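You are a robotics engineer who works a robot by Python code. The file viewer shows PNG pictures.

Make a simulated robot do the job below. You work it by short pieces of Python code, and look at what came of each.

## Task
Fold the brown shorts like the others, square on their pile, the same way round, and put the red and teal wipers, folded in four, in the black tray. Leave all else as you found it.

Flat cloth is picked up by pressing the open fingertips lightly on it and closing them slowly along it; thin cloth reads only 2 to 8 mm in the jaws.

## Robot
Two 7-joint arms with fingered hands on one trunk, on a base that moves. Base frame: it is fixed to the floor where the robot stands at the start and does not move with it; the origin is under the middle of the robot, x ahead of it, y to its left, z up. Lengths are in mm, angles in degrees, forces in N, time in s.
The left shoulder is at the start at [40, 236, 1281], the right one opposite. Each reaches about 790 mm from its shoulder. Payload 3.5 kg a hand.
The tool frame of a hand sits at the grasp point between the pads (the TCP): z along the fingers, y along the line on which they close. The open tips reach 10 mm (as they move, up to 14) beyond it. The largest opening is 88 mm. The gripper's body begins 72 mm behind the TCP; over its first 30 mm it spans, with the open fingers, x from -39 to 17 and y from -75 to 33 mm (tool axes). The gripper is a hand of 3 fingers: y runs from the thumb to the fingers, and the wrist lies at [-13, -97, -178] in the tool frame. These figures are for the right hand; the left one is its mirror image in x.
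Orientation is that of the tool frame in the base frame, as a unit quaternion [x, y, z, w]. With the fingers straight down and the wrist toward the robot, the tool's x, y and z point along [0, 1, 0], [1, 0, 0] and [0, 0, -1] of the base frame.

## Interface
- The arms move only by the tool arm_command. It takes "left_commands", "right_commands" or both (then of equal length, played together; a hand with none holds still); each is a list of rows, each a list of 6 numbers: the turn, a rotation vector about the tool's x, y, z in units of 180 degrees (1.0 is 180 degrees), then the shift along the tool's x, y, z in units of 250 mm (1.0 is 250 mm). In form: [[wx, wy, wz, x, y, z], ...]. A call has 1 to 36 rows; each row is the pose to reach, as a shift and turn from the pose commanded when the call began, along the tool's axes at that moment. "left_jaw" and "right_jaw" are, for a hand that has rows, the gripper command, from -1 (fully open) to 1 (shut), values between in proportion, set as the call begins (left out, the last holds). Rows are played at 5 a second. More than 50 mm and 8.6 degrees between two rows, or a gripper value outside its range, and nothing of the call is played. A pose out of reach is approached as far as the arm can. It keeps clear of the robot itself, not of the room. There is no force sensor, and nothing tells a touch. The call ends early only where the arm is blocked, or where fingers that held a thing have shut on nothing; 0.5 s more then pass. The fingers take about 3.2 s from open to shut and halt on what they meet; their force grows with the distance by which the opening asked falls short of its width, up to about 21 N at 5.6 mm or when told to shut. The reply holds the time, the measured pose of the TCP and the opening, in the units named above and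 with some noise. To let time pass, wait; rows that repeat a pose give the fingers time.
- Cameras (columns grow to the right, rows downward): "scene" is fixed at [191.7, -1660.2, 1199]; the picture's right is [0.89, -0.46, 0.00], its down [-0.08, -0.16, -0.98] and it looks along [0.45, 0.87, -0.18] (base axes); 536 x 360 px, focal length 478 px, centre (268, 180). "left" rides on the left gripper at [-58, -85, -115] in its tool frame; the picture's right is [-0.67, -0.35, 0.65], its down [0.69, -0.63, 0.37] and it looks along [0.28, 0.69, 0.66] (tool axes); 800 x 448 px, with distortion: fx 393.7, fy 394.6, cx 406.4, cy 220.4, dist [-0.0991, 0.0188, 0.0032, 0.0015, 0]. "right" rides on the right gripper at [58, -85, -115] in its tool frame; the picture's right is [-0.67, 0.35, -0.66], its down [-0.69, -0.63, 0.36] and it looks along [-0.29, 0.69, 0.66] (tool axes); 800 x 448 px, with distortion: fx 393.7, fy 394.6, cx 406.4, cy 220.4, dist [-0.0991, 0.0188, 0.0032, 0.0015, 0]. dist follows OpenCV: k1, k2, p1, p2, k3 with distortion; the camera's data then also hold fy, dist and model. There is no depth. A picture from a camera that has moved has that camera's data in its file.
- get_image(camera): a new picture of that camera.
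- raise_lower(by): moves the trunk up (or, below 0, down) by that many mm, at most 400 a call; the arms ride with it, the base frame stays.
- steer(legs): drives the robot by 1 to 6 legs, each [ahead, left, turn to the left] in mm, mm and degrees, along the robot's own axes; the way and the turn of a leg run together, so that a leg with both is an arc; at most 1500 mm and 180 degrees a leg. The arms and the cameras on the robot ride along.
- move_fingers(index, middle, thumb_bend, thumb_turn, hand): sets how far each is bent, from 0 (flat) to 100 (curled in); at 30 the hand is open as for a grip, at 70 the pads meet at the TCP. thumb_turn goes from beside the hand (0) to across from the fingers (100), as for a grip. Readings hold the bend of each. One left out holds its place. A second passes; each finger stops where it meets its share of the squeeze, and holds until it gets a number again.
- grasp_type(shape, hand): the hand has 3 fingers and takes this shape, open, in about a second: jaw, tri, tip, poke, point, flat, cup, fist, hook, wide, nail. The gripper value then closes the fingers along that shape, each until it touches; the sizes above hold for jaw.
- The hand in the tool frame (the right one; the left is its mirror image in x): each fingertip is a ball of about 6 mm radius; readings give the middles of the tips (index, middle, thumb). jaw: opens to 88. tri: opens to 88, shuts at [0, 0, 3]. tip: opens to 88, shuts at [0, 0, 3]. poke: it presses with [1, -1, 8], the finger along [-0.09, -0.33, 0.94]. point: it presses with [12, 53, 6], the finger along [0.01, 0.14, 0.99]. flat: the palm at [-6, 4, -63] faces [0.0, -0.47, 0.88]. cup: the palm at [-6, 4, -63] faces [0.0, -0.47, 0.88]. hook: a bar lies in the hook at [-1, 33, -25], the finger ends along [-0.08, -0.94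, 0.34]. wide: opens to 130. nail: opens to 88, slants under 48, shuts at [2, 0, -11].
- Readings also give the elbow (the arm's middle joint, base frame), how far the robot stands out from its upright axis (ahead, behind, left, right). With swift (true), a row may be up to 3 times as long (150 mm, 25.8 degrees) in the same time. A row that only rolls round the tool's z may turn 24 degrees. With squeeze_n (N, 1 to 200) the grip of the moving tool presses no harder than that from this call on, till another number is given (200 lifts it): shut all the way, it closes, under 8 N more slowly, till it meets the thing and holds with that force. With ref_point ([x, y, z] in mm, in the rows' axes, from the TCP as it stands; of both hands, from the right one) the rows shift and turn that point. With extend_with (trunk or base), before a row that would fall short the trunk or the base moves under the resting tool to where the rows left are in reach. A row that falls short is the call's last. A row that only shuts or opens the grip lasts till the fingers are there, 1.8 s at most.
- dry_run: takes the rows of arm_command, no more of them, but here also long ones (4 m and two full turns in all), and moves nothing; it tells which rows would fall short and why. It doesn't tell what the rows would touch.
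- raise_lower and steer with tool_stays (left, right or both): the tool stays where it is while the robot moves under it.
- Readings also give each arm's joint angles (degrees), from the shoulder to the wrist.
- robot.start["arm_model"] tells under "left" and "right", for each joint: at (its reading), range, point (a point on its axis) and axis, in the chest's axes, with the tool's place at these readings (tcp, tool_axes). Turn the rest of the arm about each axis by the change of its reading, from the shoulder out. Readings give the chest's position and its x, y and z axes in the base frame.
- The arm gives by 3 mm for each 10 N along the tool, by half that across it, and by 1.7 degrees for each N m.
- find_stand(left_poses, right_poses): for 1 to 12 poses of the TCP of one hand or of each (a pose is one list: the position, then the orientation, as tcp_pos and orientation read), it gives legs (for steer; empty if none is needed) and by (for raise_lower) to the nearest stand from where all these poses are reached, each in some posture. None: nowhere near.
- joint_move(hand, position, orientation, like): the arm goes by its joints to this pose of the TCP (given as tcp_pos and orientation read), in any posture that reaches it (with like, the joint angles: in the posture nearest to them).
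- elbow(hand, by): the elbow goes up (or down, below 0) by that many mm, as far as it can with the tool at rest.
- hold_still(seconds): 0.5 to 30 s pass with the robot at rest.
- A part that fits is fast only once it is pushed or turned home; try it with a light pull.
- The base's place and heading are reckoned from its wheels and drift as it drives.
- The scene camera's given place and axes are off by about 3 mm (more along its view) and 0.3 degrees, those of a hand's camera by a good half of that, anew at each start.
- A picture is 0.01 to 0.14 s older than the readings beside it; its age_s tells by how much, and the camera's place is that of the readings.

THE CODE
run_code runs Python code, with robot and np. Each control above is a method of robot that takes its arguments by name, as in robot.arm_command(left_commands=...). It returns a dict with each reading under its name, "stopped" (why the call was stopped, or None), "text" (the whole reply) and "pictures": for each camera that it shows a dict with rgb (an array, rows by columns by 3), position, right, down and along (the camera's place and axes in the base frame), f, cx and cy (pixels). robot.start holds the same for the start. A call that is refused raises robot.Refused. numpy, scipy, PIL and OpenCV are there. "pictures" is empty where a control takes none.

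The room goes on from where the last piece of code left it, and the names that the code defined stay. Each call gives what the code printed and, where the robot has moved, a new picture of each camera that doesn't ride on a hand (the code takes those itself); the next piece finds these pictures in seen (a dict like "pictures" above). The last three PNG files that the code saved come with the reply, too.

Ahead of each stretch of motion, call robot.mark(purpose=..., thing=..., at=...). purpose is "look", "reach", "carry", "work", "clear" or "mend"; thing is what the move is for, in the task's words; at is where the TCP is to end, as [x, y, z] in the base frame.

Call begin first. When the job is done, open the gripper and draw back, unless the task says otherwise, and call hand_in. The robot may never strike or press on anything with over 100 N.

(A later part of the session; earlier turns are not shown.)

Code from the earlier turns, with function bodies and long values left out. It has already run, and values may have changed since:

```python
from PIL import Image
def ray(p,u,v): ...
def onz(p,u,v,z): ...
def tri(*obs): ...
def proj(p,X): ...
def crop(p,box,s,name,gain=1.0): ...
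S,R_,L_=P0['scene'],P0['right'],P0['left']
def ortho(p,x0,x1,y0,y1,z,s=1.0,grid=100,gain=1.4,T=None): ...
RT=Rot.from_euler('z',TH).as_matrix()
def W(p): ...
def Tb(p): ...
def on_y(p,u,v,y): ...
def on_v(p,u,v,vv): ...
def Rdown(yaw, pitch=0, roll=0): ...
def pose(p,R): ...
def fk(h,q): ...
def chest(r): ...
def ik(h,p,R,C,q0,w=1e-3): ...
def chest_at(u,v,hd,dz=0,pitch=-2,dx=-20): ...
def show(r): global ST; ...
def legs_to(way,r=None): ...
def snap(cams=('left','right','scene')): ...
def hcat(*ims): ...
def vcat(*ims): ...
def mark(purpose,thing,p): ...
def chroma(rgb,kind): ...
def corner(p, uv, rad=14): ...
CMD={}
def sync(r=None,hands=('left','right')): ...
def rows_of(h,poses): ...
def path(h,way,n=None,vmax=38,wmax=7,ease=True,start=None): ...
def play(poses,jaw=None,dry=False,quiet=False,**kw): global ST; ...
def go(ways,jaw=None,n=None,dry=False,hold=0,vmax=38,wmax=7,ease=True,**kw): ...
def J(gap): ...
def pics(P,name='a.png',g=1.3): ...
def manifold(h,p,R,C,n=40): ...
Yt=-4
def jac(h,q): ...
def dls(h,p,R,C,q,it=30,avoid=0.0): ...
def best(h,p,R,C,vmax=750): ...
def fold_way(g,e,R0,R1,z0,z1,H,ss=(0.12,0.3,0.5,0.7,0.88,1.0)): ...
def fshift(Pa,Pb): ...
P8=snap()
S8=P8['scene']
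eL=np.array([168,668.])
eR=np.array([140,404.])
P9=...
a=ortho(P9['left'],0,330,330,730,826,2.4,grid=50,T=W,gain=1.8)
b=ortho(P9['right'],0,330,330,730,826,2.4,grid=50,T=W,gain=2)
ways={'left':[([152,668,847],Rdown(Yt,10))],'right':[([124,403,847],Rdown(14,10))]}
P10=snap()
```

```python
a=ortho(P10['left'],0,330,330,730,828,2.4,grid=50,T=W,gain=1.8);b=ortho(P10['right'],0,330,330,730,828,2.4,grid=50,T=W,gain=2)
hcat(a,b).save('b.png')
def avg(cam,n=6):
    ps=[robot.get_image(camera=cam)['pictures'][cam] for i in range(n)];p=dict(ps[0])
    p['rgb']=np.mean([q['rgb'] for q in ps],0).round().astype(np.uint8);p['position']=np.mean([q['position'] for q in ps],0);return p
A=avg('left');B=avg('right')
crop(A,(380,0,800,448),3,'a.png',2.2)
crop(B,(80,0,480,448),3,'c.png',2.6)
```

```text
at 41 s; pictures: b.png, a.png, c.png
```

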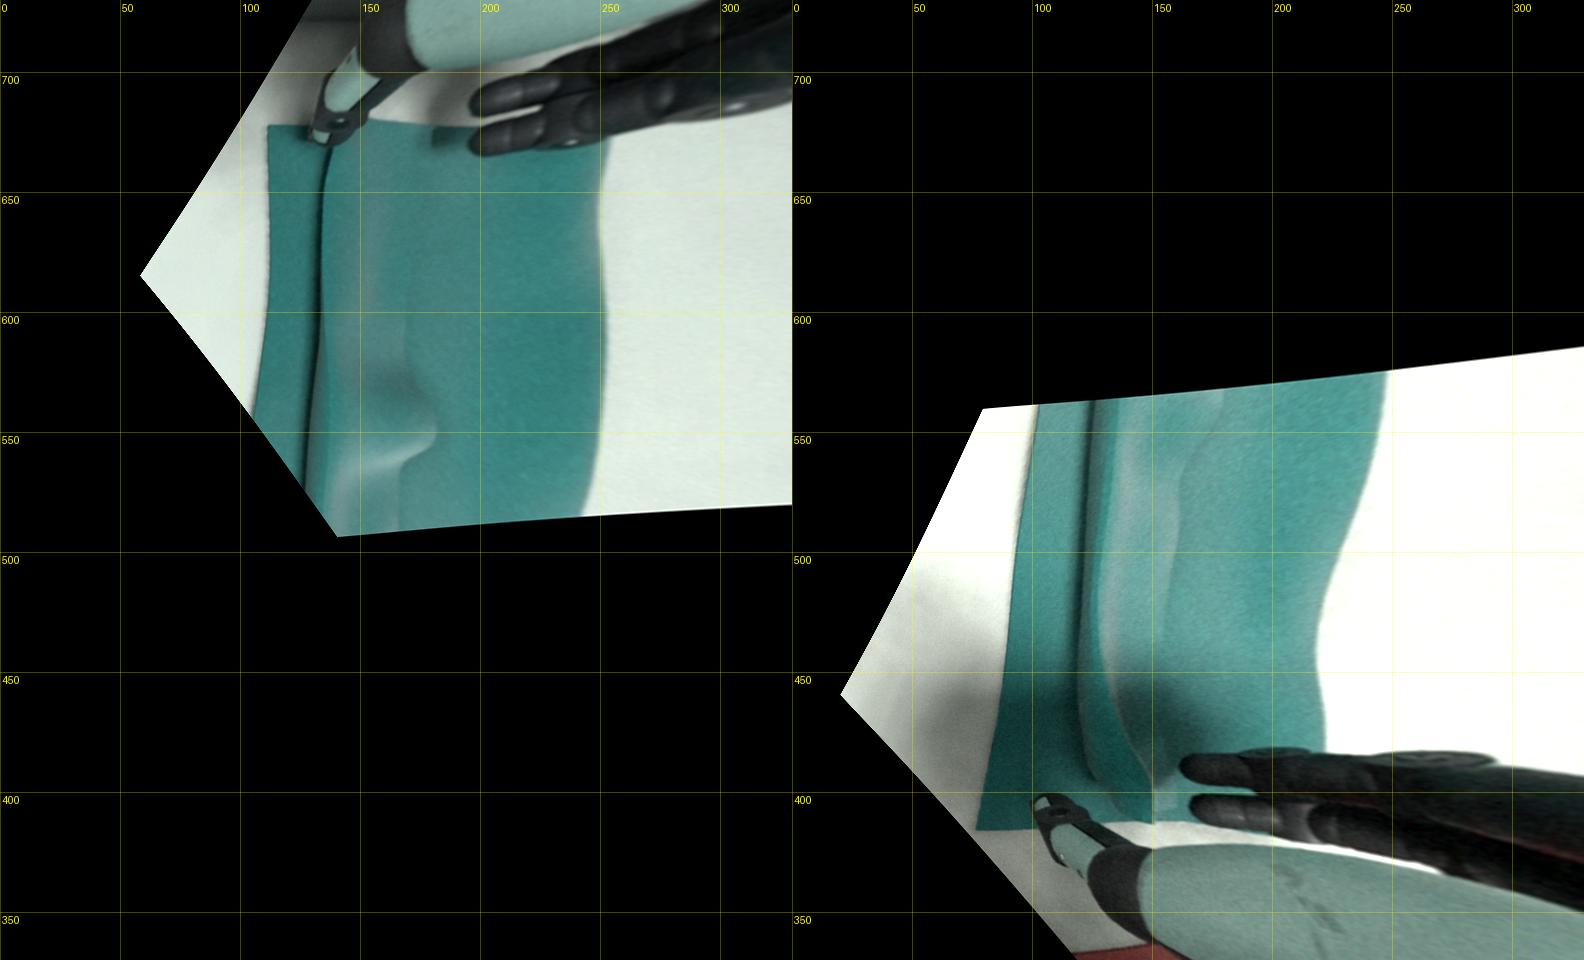

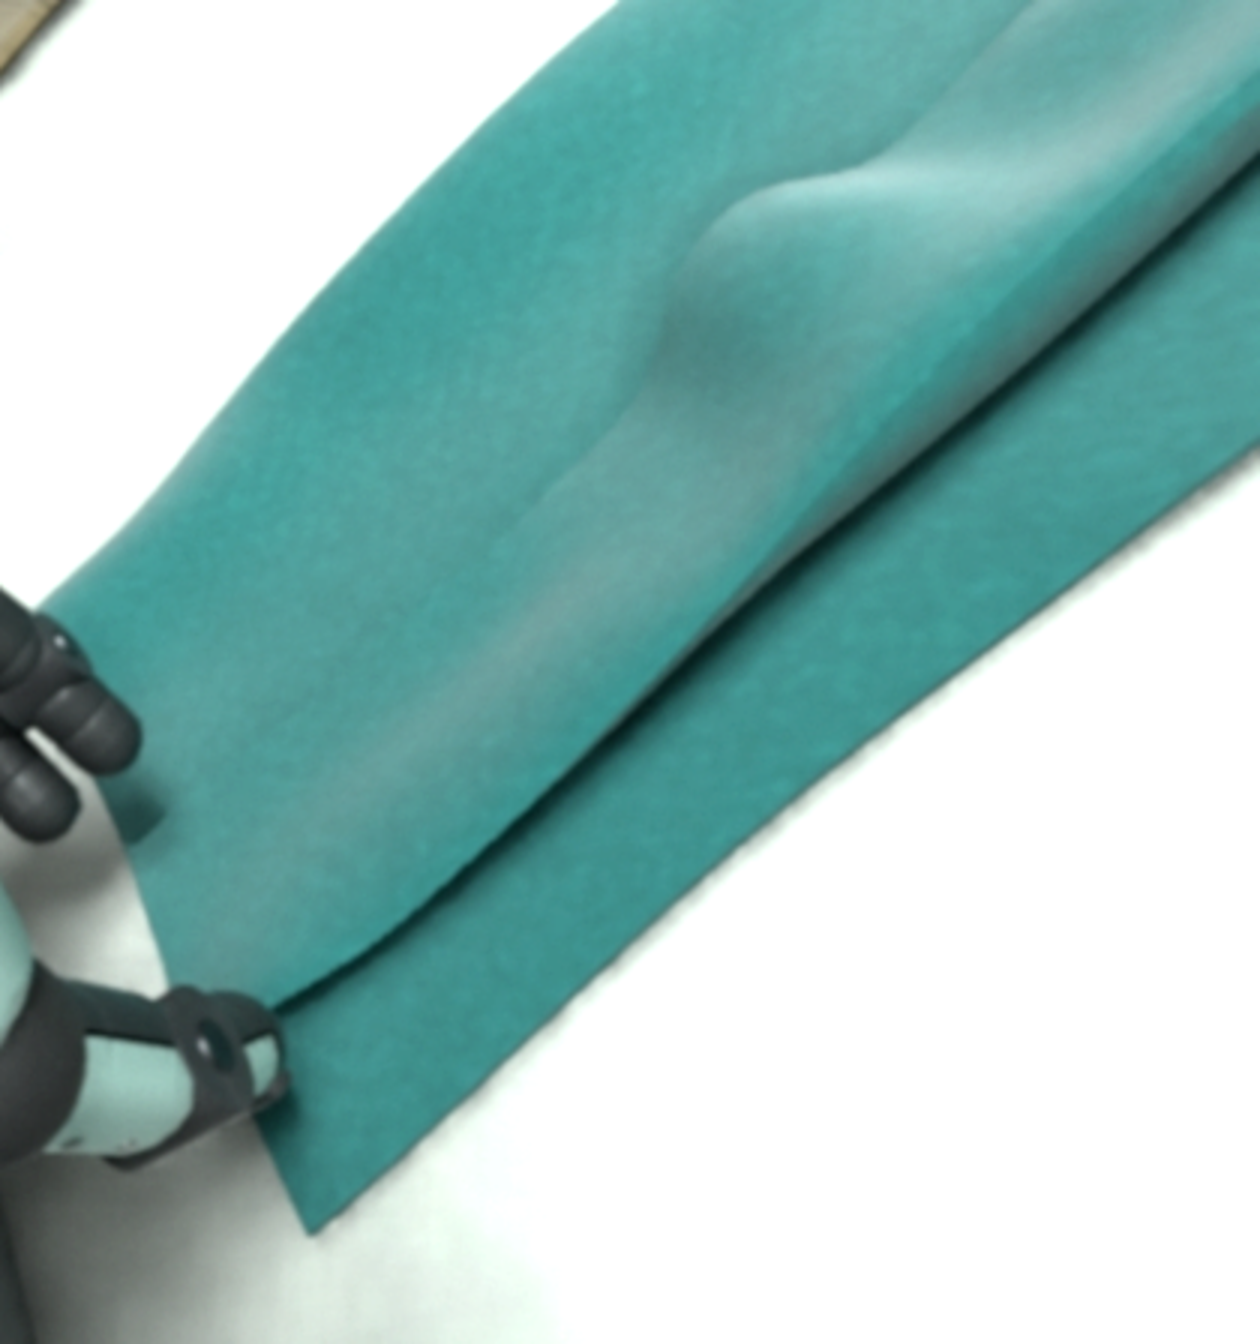

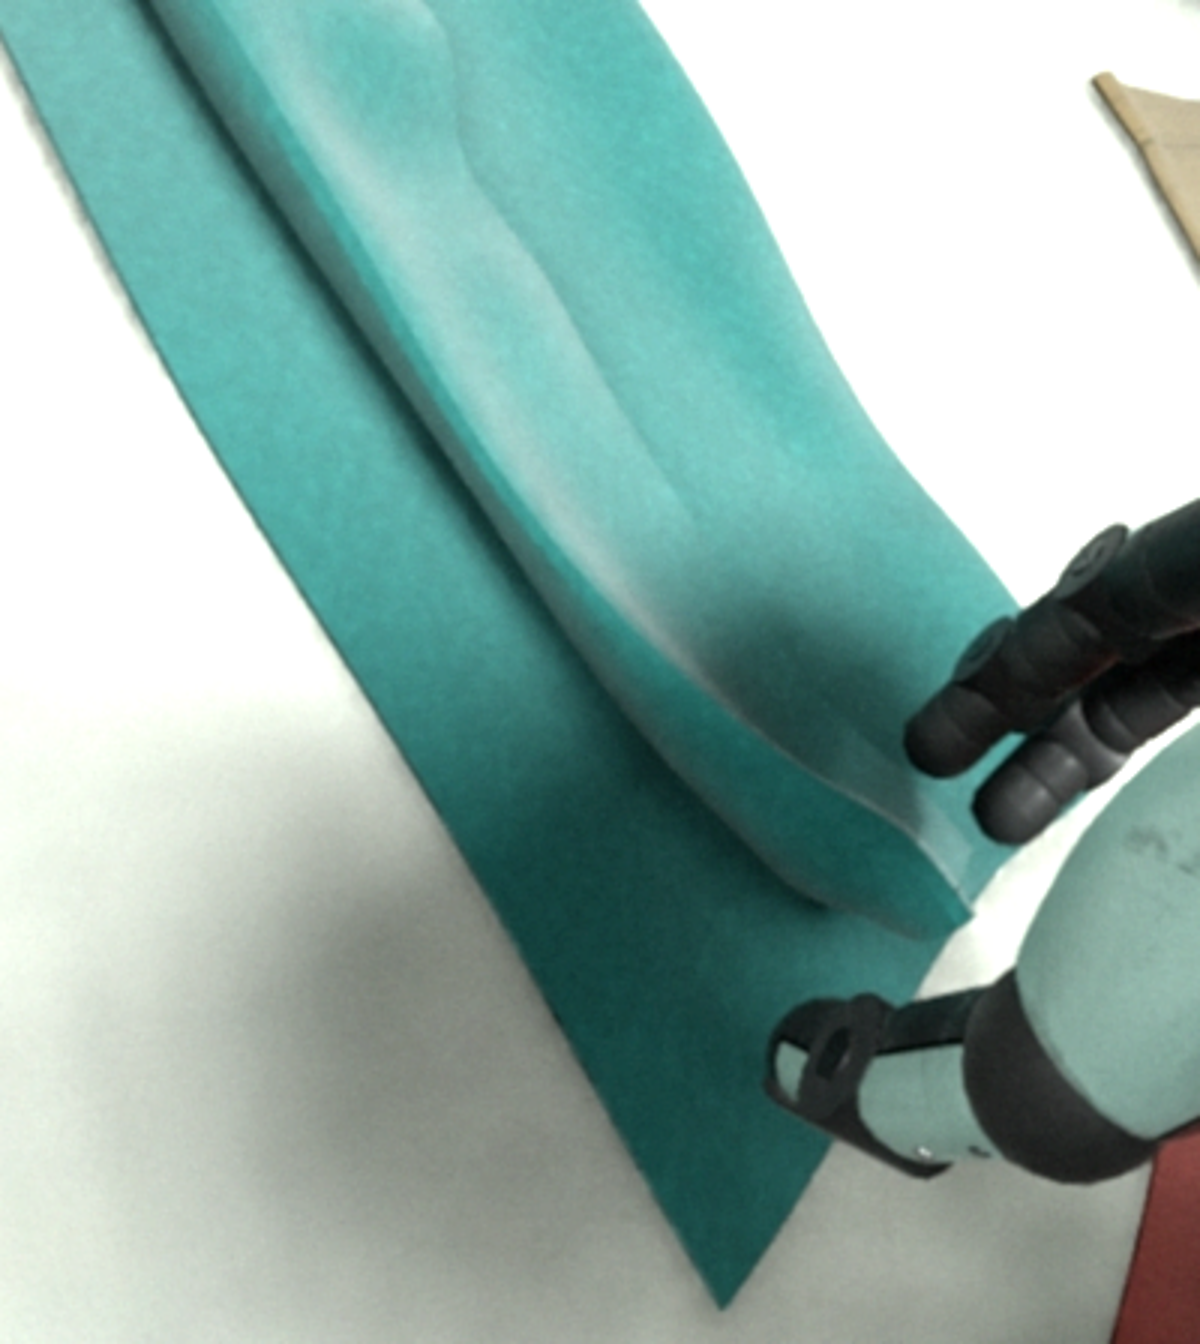

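```python
def at_tip(p,R,loc): return (np.array(p,float)-RT.T@(R@np.array(loc,float)),R)
fl=[2,24.3,3.1];fr=[-2.2,24,3.3]
RL=Rdown(Yt,-9);RR=Rdown(20,-9)
ways={'left':[at_tip([186,645,842],Rdown(Yt,-2),fl),at_tip([180,630,832.3],RL,fl),at_tip([140,633,832],RL,fl),at_tip([104,636,832.5],RL,fl)],
      'right':[at_tip([166,425,842],Rdown(17,-2),fr),at_tip([166,440,832.3],RR,fr),at_tip([122,443,832],RR,fr),at_tip([80,446,832.5],RR,fr)]}
mark('work','teal wiper',ways['left'][-1][0])
if go(ways,vmax=14,dry=True):
    r=go(ways,vmax=14)
    P11=snap();pics(P11,g=1.8);crop(P11['scene'],(190,120,410,300),5,'b.png',1.4)
```

```text
['every row is in reach']
stopped None t 44.0
left T [ 80.6 636.5 839.5] gap 36.2 elbow [-263.1  673.5 1121. ] q [ 57.7 120.1 -48.4 121.  117.5 -49.3  22.1] bend [54.0, 54.0, 54.0, 100.0]
right T [ 57.1 439.7 839.1] gap 35.1 elbow [ 117.5  142.4 1038. ] q [ 120.7    3.   -73.7   86.4  106.3 -115.1  138.8] bend [53.0, 53.0, 54.0, 100.0]
base [-292.   144.4] 12.35 chest [-220.4  162.9 1000.4] pitch 19.852505789778508 [-93.0, 362.0]
left err [0.2 0.8 0.1] tips [[-5.0, 24.5, 3.2], [9.2, 24.0, 3.0], [0.1, -24.8, 2.5]]
right err [-0.4 -0.4 -0.4] tips [[4.9, 24.1, 3.8], [-9.3, 23.8, 2.9], [-0.5, -24.8, 2.7]]
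at 44 s; pictures: scene, a.png, b.png
```

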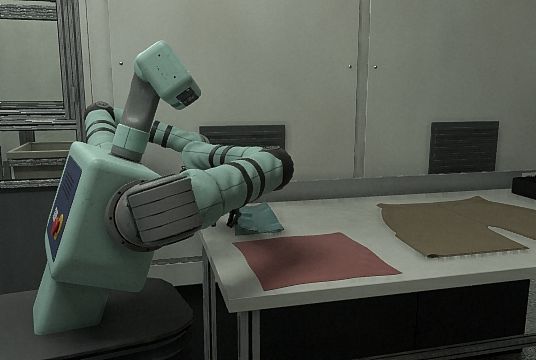

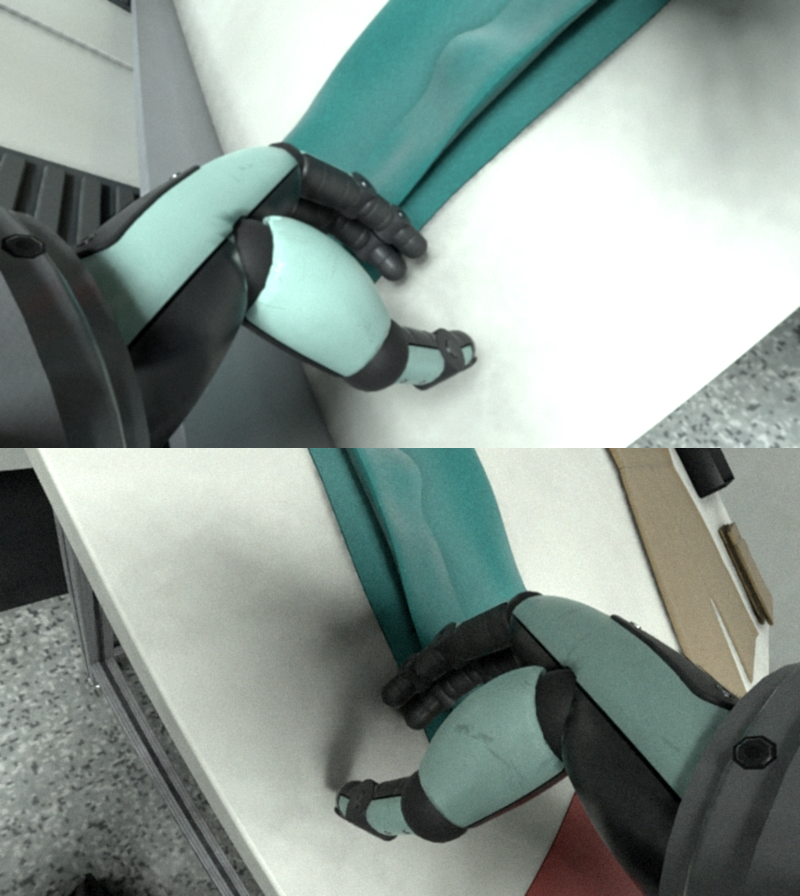

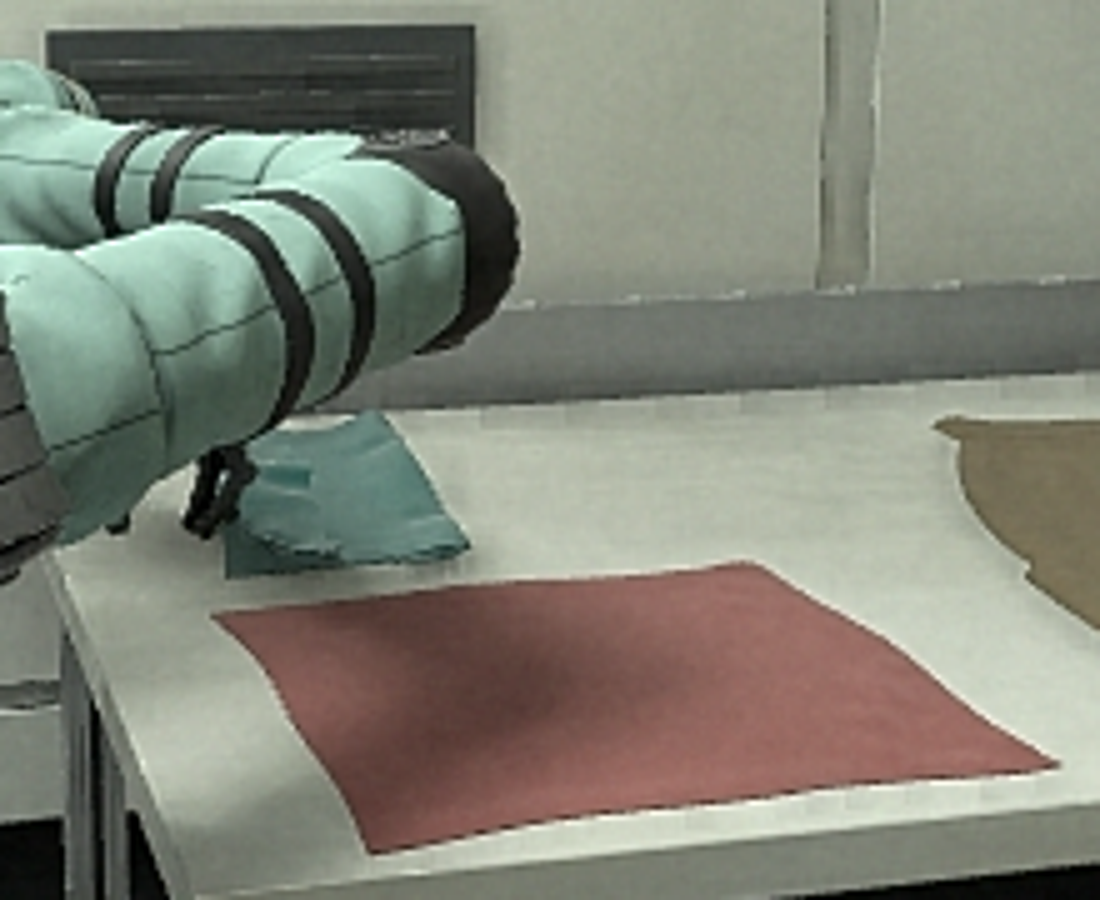

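```python
A=avg('left');B=avg('right')
a=ortho(A,0,330,330,730,826,2.4,grid=50,T=W,gain=1.8);b=ortho(B,0,330,330,730,826,2.4,grid=50,T=W,gain=2)
hcat(a,b).save('b.png')
```

```text
at 44 s; pictures: b.png
```

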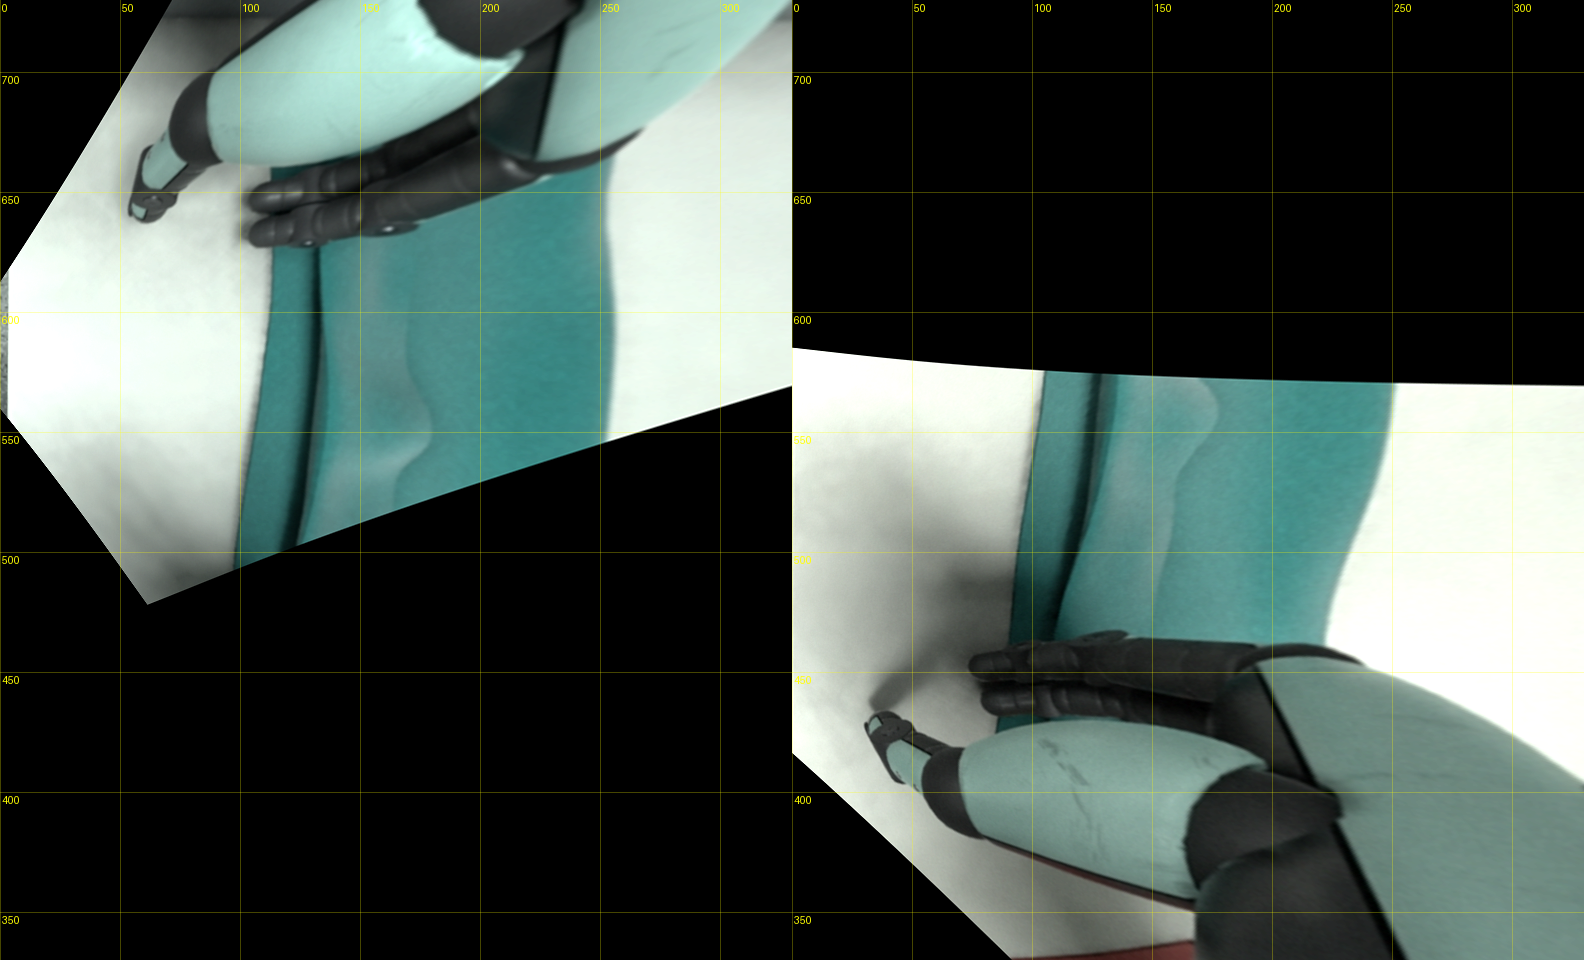

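```python
th=[0,-16.5,3]
RL=Rdown(Yt,0.5);RR=Rdown(6,0.5)
pL=at_tip([160,615,0],RL,th)[0];pR=at_tip([142,460,0],RR,th)[0];pL[2]=pR[2]=831.5
print(pL,pR)
ways={'left':[([100,632,860],Rdown(Yt,-6)),([pL[0]-8,pL[1],860],RL),([*pL[:2],846],RL),(pL,RL)],
      'right':[([78,444,860],Rdown(17,-6)),([pR[0]-8,pR[1],860],RR),([*pR[:2],846],RR),(pR,RR)]}
mark('reach','teal wiper',pL)
if go(ways,vmax=20,dry=True):
    r=go(ways,vmax=20,jaw={'left':J(20),'right':J(20)})
    P12=snap();pics(P12,g=1.8)
```

```text
[176.4 613.9 831.5] [158.4 461.7 831.5]
["right hand would fall short: row 6, 7, 8 (row 6: the arm would meet the robot's body; short by 9.0 mm and 1.0 degrees; another posture of the arm reaches the last pose; with extend_with the robot looks for a place from which the rows are in reach)"]
at 44 s; pictures: scene
```

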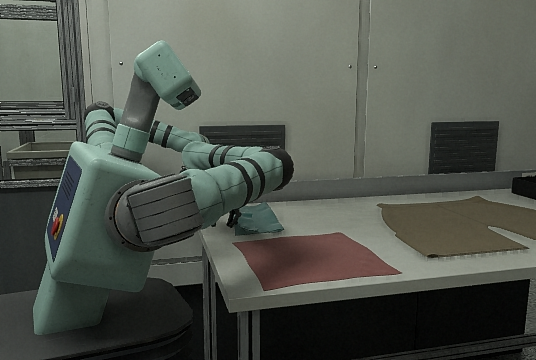

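```python
RL=Rdown(-6,0.5);RR=Rdown(13,0.5)
pL=at_tip([160,622,0],RL,th)[0];pR=at_tip([141,450,0],RR,th)[0];pL[2]=pR[2]=831.5
ways={'left':[([100,632,860],Rdown(Yt,-6)),([pL[0]-8,pL[1],860],RL),([*pL[:2],846],RL),(pL,RL)],
      'right':[([78,444,860],Rdown(17,-6)),([pR[0]-8,pR[1],860],RR),([*pR[:2],846],RR),(pR,RR)]}
if go(ways,vmax=20,dry=True):
    r=go(ways,vmax=20,jaw={'left':J(20),'right':J(20)})
    P12=snap();pics(P12,g=1.8)
```

```text
['every row is in reach']
stopped None t 46.5
left T [175.9 620.7 832.5] gap 20.2 elbow [-202.4  699.6 1052. ] q [ 62.6 101.5 -45.8 111.5 103.1 -52.4  30.2] bend [61.0, 61.0, 61.0, 100.0]
right T [157.1 452.9 832.2] gap 18.6 elbow [ 123.9  136.7 1023. ] q [ 117.8    3.6  -75.9   75.2   93.  -111.8  132.4] bend [62.0, 61.0, 62.0, 100.0]
base [-292.   144.4] 12.35 chest [-219.9  162.7 1000.1] pitch 19.89515273930407 [-93.0, 362.0]
left err [-0.4  0.5  1. ] tips [[-5.5, 16.1, 3.2], [9.1, 16.5, 3.5], [-0.3, -16.0, 2.4]]
right err [ 0.1 -0.8  0.7] tips [[5.4, 16.6, 3.1], [-9.7, 15.5, 3.9], [0.1, -16.7, 3.3]]
at 46 s; pictures: scene, a.png
```

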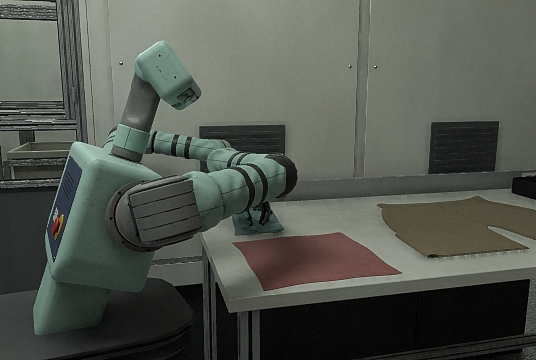

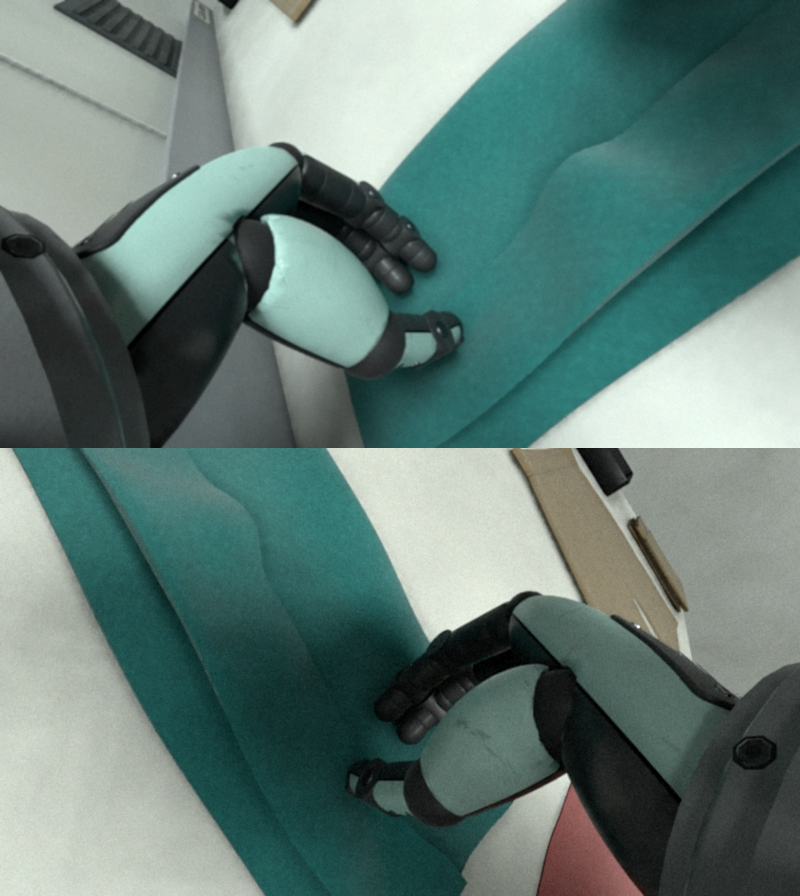

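```python
def spread(h,dist,n,dz=-1.8,sign=-1):
    p0,R0=CMD[h];y=R0[:,1].copy();y[2]=0
    return [(p0+sign*y*dist*min(1,(k+1)/n)+np.array([0,0,-0.5+(dz+0.5)*min(1,(k+1)/n)**2]),R0) for k in range(n+1)]
poses={h:spread(h,34,12) for h in('left','right')}
mark('work','teal wiper',Tb(poses['left'][-1][0]))
if play(poses,dry=True):
    r=play(poses,jaw={'left':-1,'right':-1})
    P13=snap();pics(P13,g=1.8);crop(P13['scene'],(190,120,410,300),5,'b.png',1.4)
```

```text
['every row is in reach']
stopped None t 49.3
left T [142.6 624.6 830.6] gap 86.9 elbow [-231.4  692.  1081. ] q [ 58.3 109.9 -46.8 116.9 104.6 -43.9  26.6] bend [31.0, 30.0, 30.0, 97.0]
right T [124.3 445.3 830.6] gap 82.1 elbow [ 121.5  138.2 1030. ] q [ 119.5    3.7  -77.4   81.3   96.9 -115.   140.4] bend [31.0, 30.0, 34.0, 97.0]
base [-292.   144.4] 12.35 chest [-220.1  162.5 1000. ] pitch 19.88905961518003 [-93.0, 362.0]
left err [0.  0.7 0.9] tips [[-4.8, 48.6, 3.2], [10.0, 50.2, 2.9], [0.2, -51.2, 1.3]]
right err [ 0.4 -0.7  0.9] tips [[4.5, 48.9, 2.7], [-9.4, 50.4, 3.0], [0.9, -50.1, 0.7]]
at 50 s; pictures: scene, a.png, b.png
```

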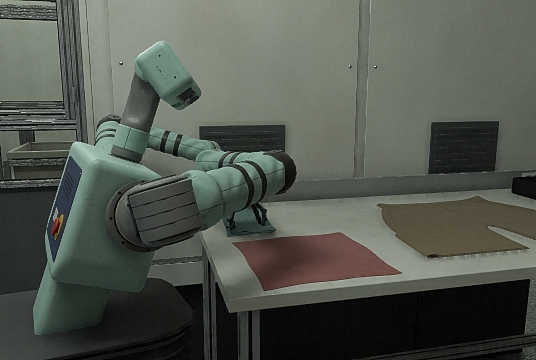

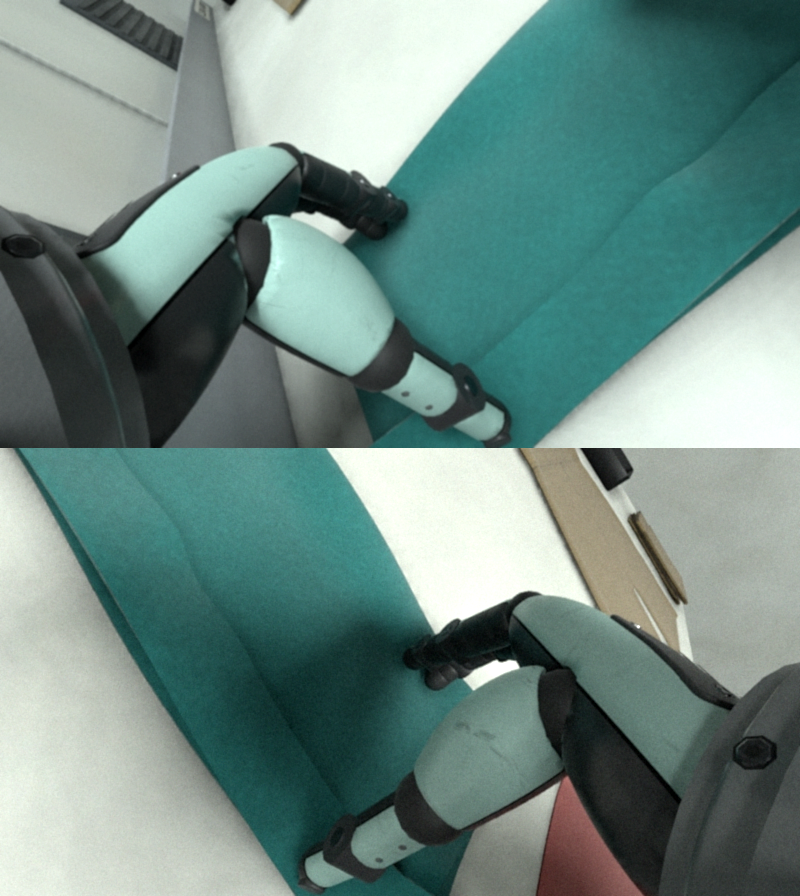

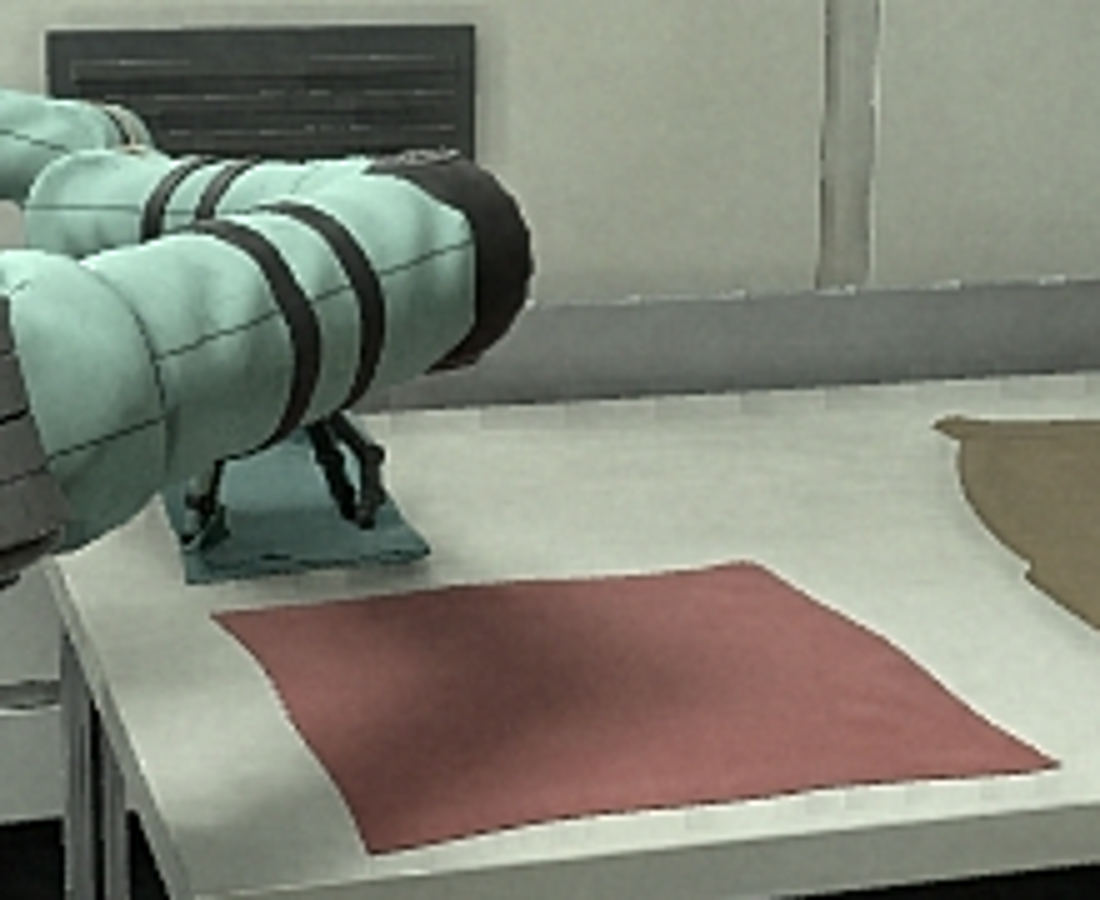

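```python
A=avg('left');B=avg('right')
a=ortho(A,0,330,330,730,825,2.4,grid=50,T=W,gain=2.0);b=ortho(B,0,330,330,730,825,2.4,grid=50,T=W,gain=2.4)
hcat(a,b).save('b.png')
Sx=avg('scene',8);crop(Sx,(215,195,295,245),14,'a.png',1.8)
```

```text
at 50 s; pictures: b.png, a.png
```

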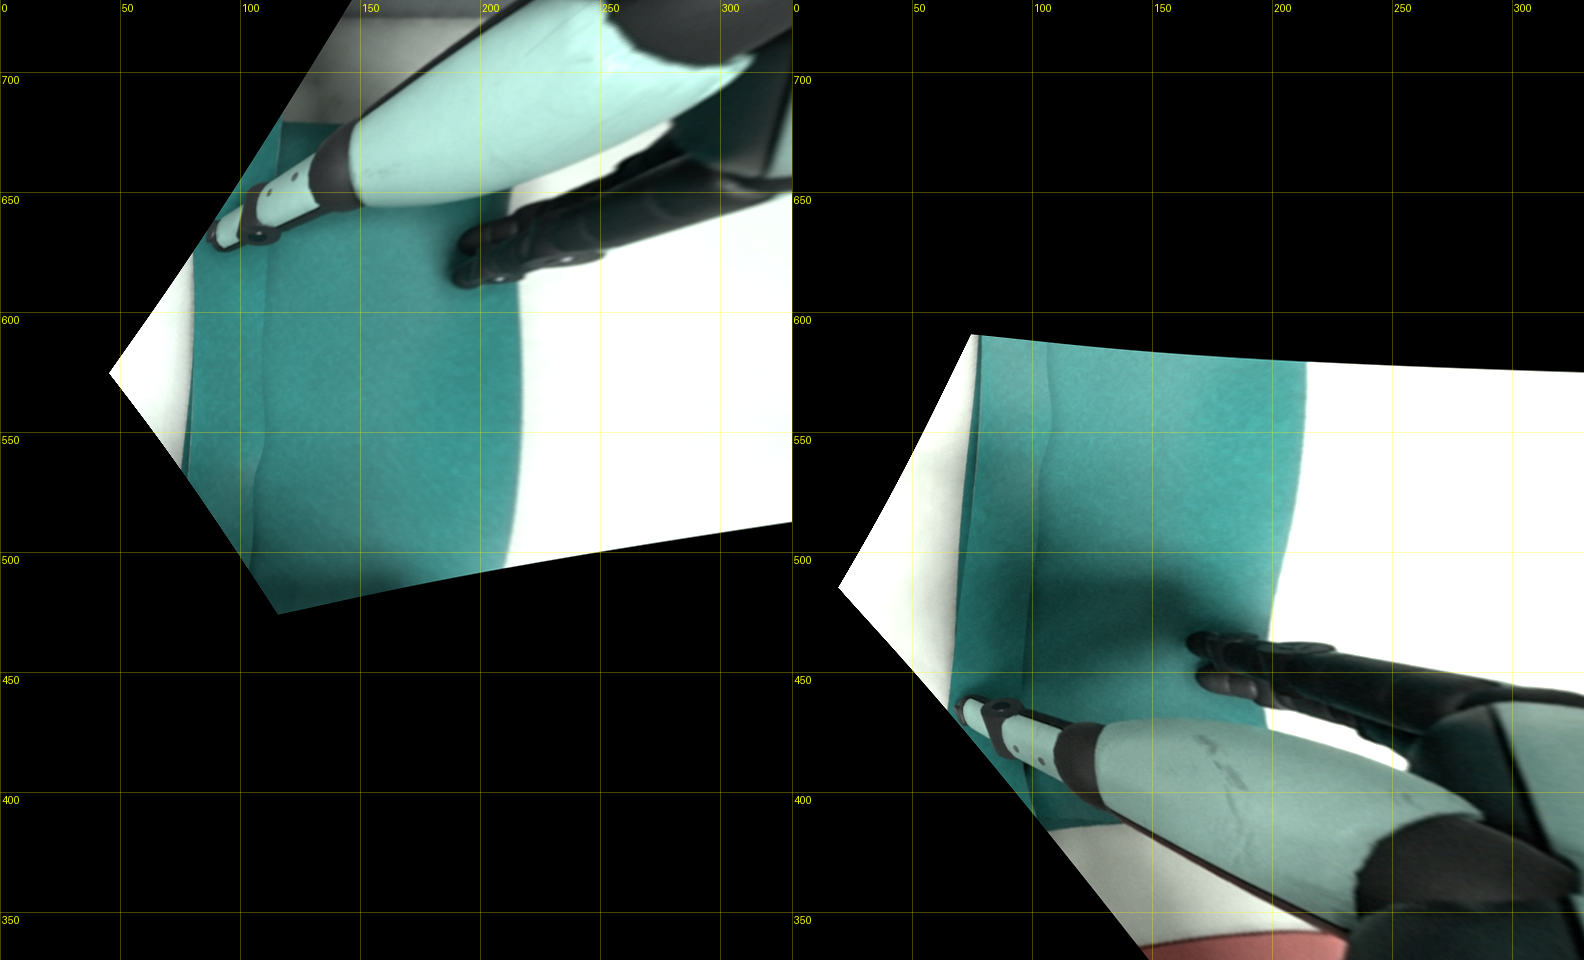

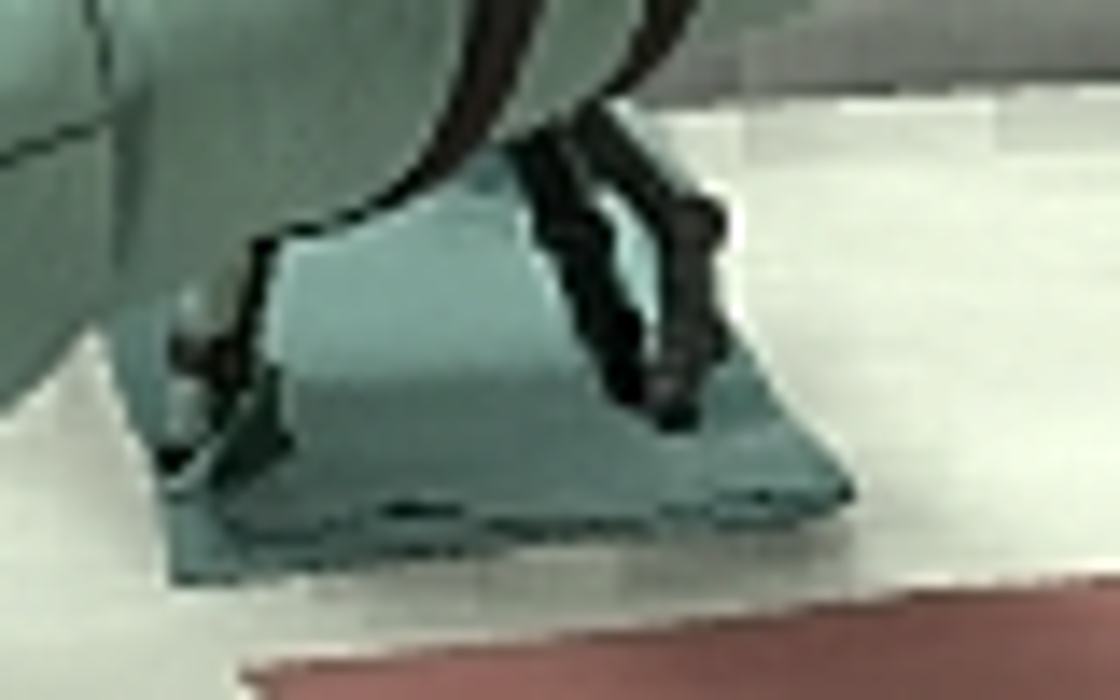

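```python
mark('mend','teal wiper',[90,392,868])
ways={'left':[([141,626,852],Rdown(-6)),([110,655,872],Rdown(-4))],'right':[([122,444,852],Rdown(13)),([92,396,872],Rdown(15))]}
if go(ways,vmax=20,dry=True):
    r=go(ways,vmax=20,jaw={'left':J(50),'right':J(50)})
    A=avg('left');B=avg('right');P14={'left':A,'right':B,'scene':avg('scene',8)};pics(P14,g=2.0)
    crop(P14['scene'],(215,195,295,245),14,'b.png',1.8)
```

```text
['every row is in reach']
stopped None t 52.1
left T [109.9 655.5 872.1] gap 49.4 elbow [-267.8  671.5 1124. ] q [ 60.  121.4 -49.2 116.4 122.1 -42.3  12.6] bend [47.0, 48.0, 47.0, 99.0]
right T [ 92.  395.  872.4] gap 51.6 elbow [ 137.2  104.9 1079. ] q [ 125.8   13.2  -76.8   99.3  108.  -119.   150.3] bend [47.0, 47.0, 46.0, 99.0]
base [-292.   144.4] 12.35 chest [-219.9  162.6 1000. ] pitch 19.901246097938365 [-93.0, 362.0]
left err [-0.1  0.5  0.1] tips [[-5.3, 31.5, 2.7], [9.0, 29.8, 2.6], [0.4, -32.0, 1.3]]
right err [-0.  -1.   0.4] tips [[4.1, 31.6, 3.5], [-9.2, 31.7, 3.4], [-0.1, -32.2, 3.0]]
at 52 s; pictures: scene, a.png, b.png
```

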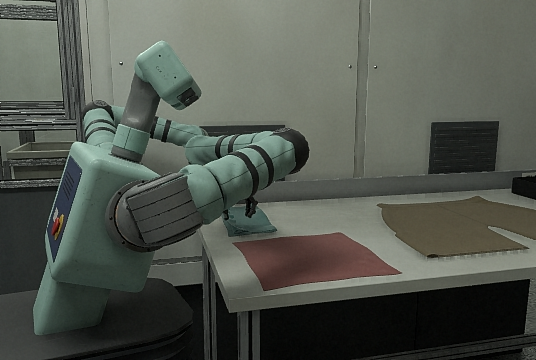

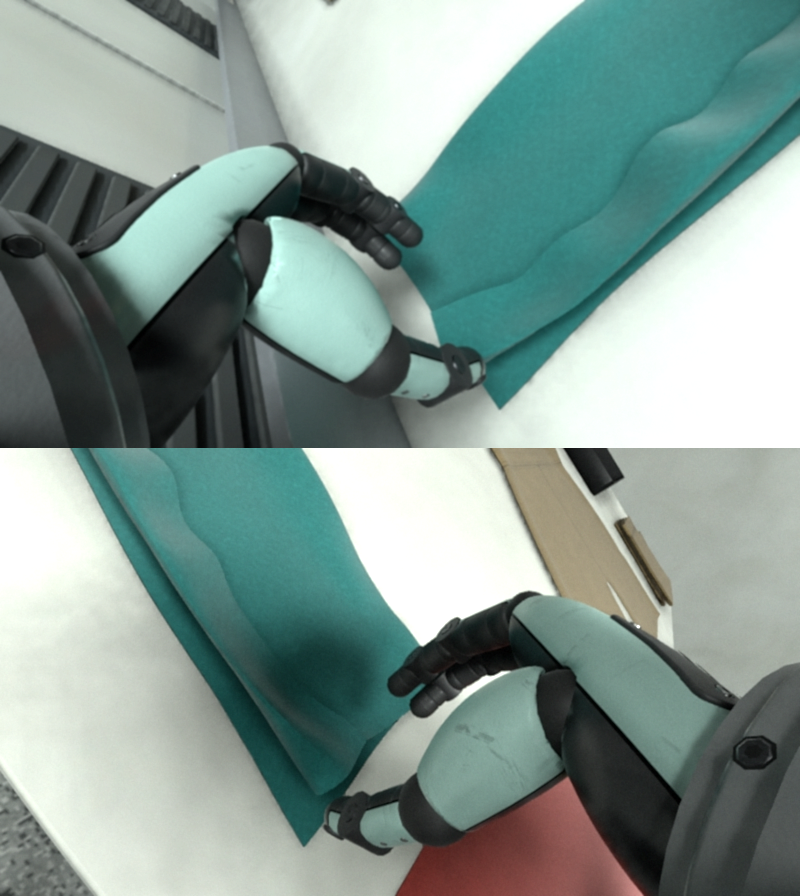

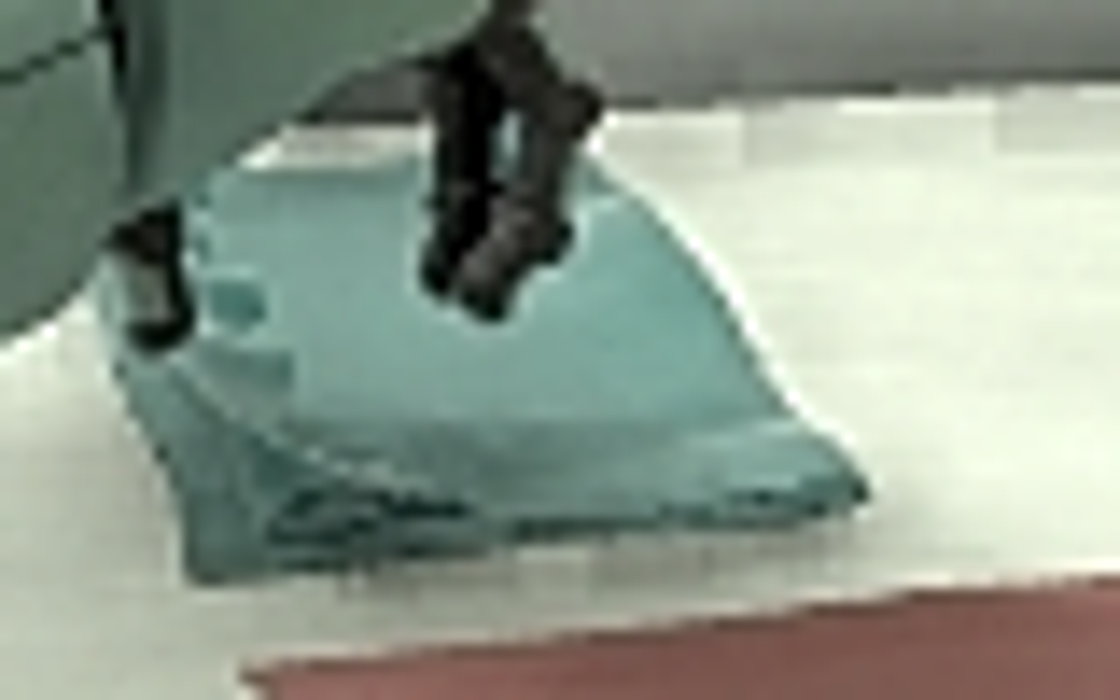

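```python
a=ortho(A,0,330,330,730,826,2.4,grid=50,T=W,gain=2.0);b=ortho(B,0,330,330,730,826,2.4,grid=50,T=W,gain=2.4)
hcat(a,b).save('b.png')
def enh(p,box,s,name,ch=1):
    x0,y0,x1,y1=box;g=p['rgb'][y0:y1,x0:x1].astype(np.float32)[...,1:].mean(2)
    m=chroma(p['rgb'],'teal')[y0:y1,x0:x1]>0.2
    lo,hi=np.percentile(g[m],[0.5,99.7]);g=np.clip((g-lo)/(hi-lo),0,1)*255
    Image.fromarray(g.astype(np.uint8)).resize(((x1-x0)*s,(y1-y0)*s),Image.BICUBIC).save(name)
enh(B,(180,150,440,420),4,'c.png');enh(A,(400,150,700,420),4,'a.png')
```

```text
at 52 s; pictures: b.png, c.png, a.png
```

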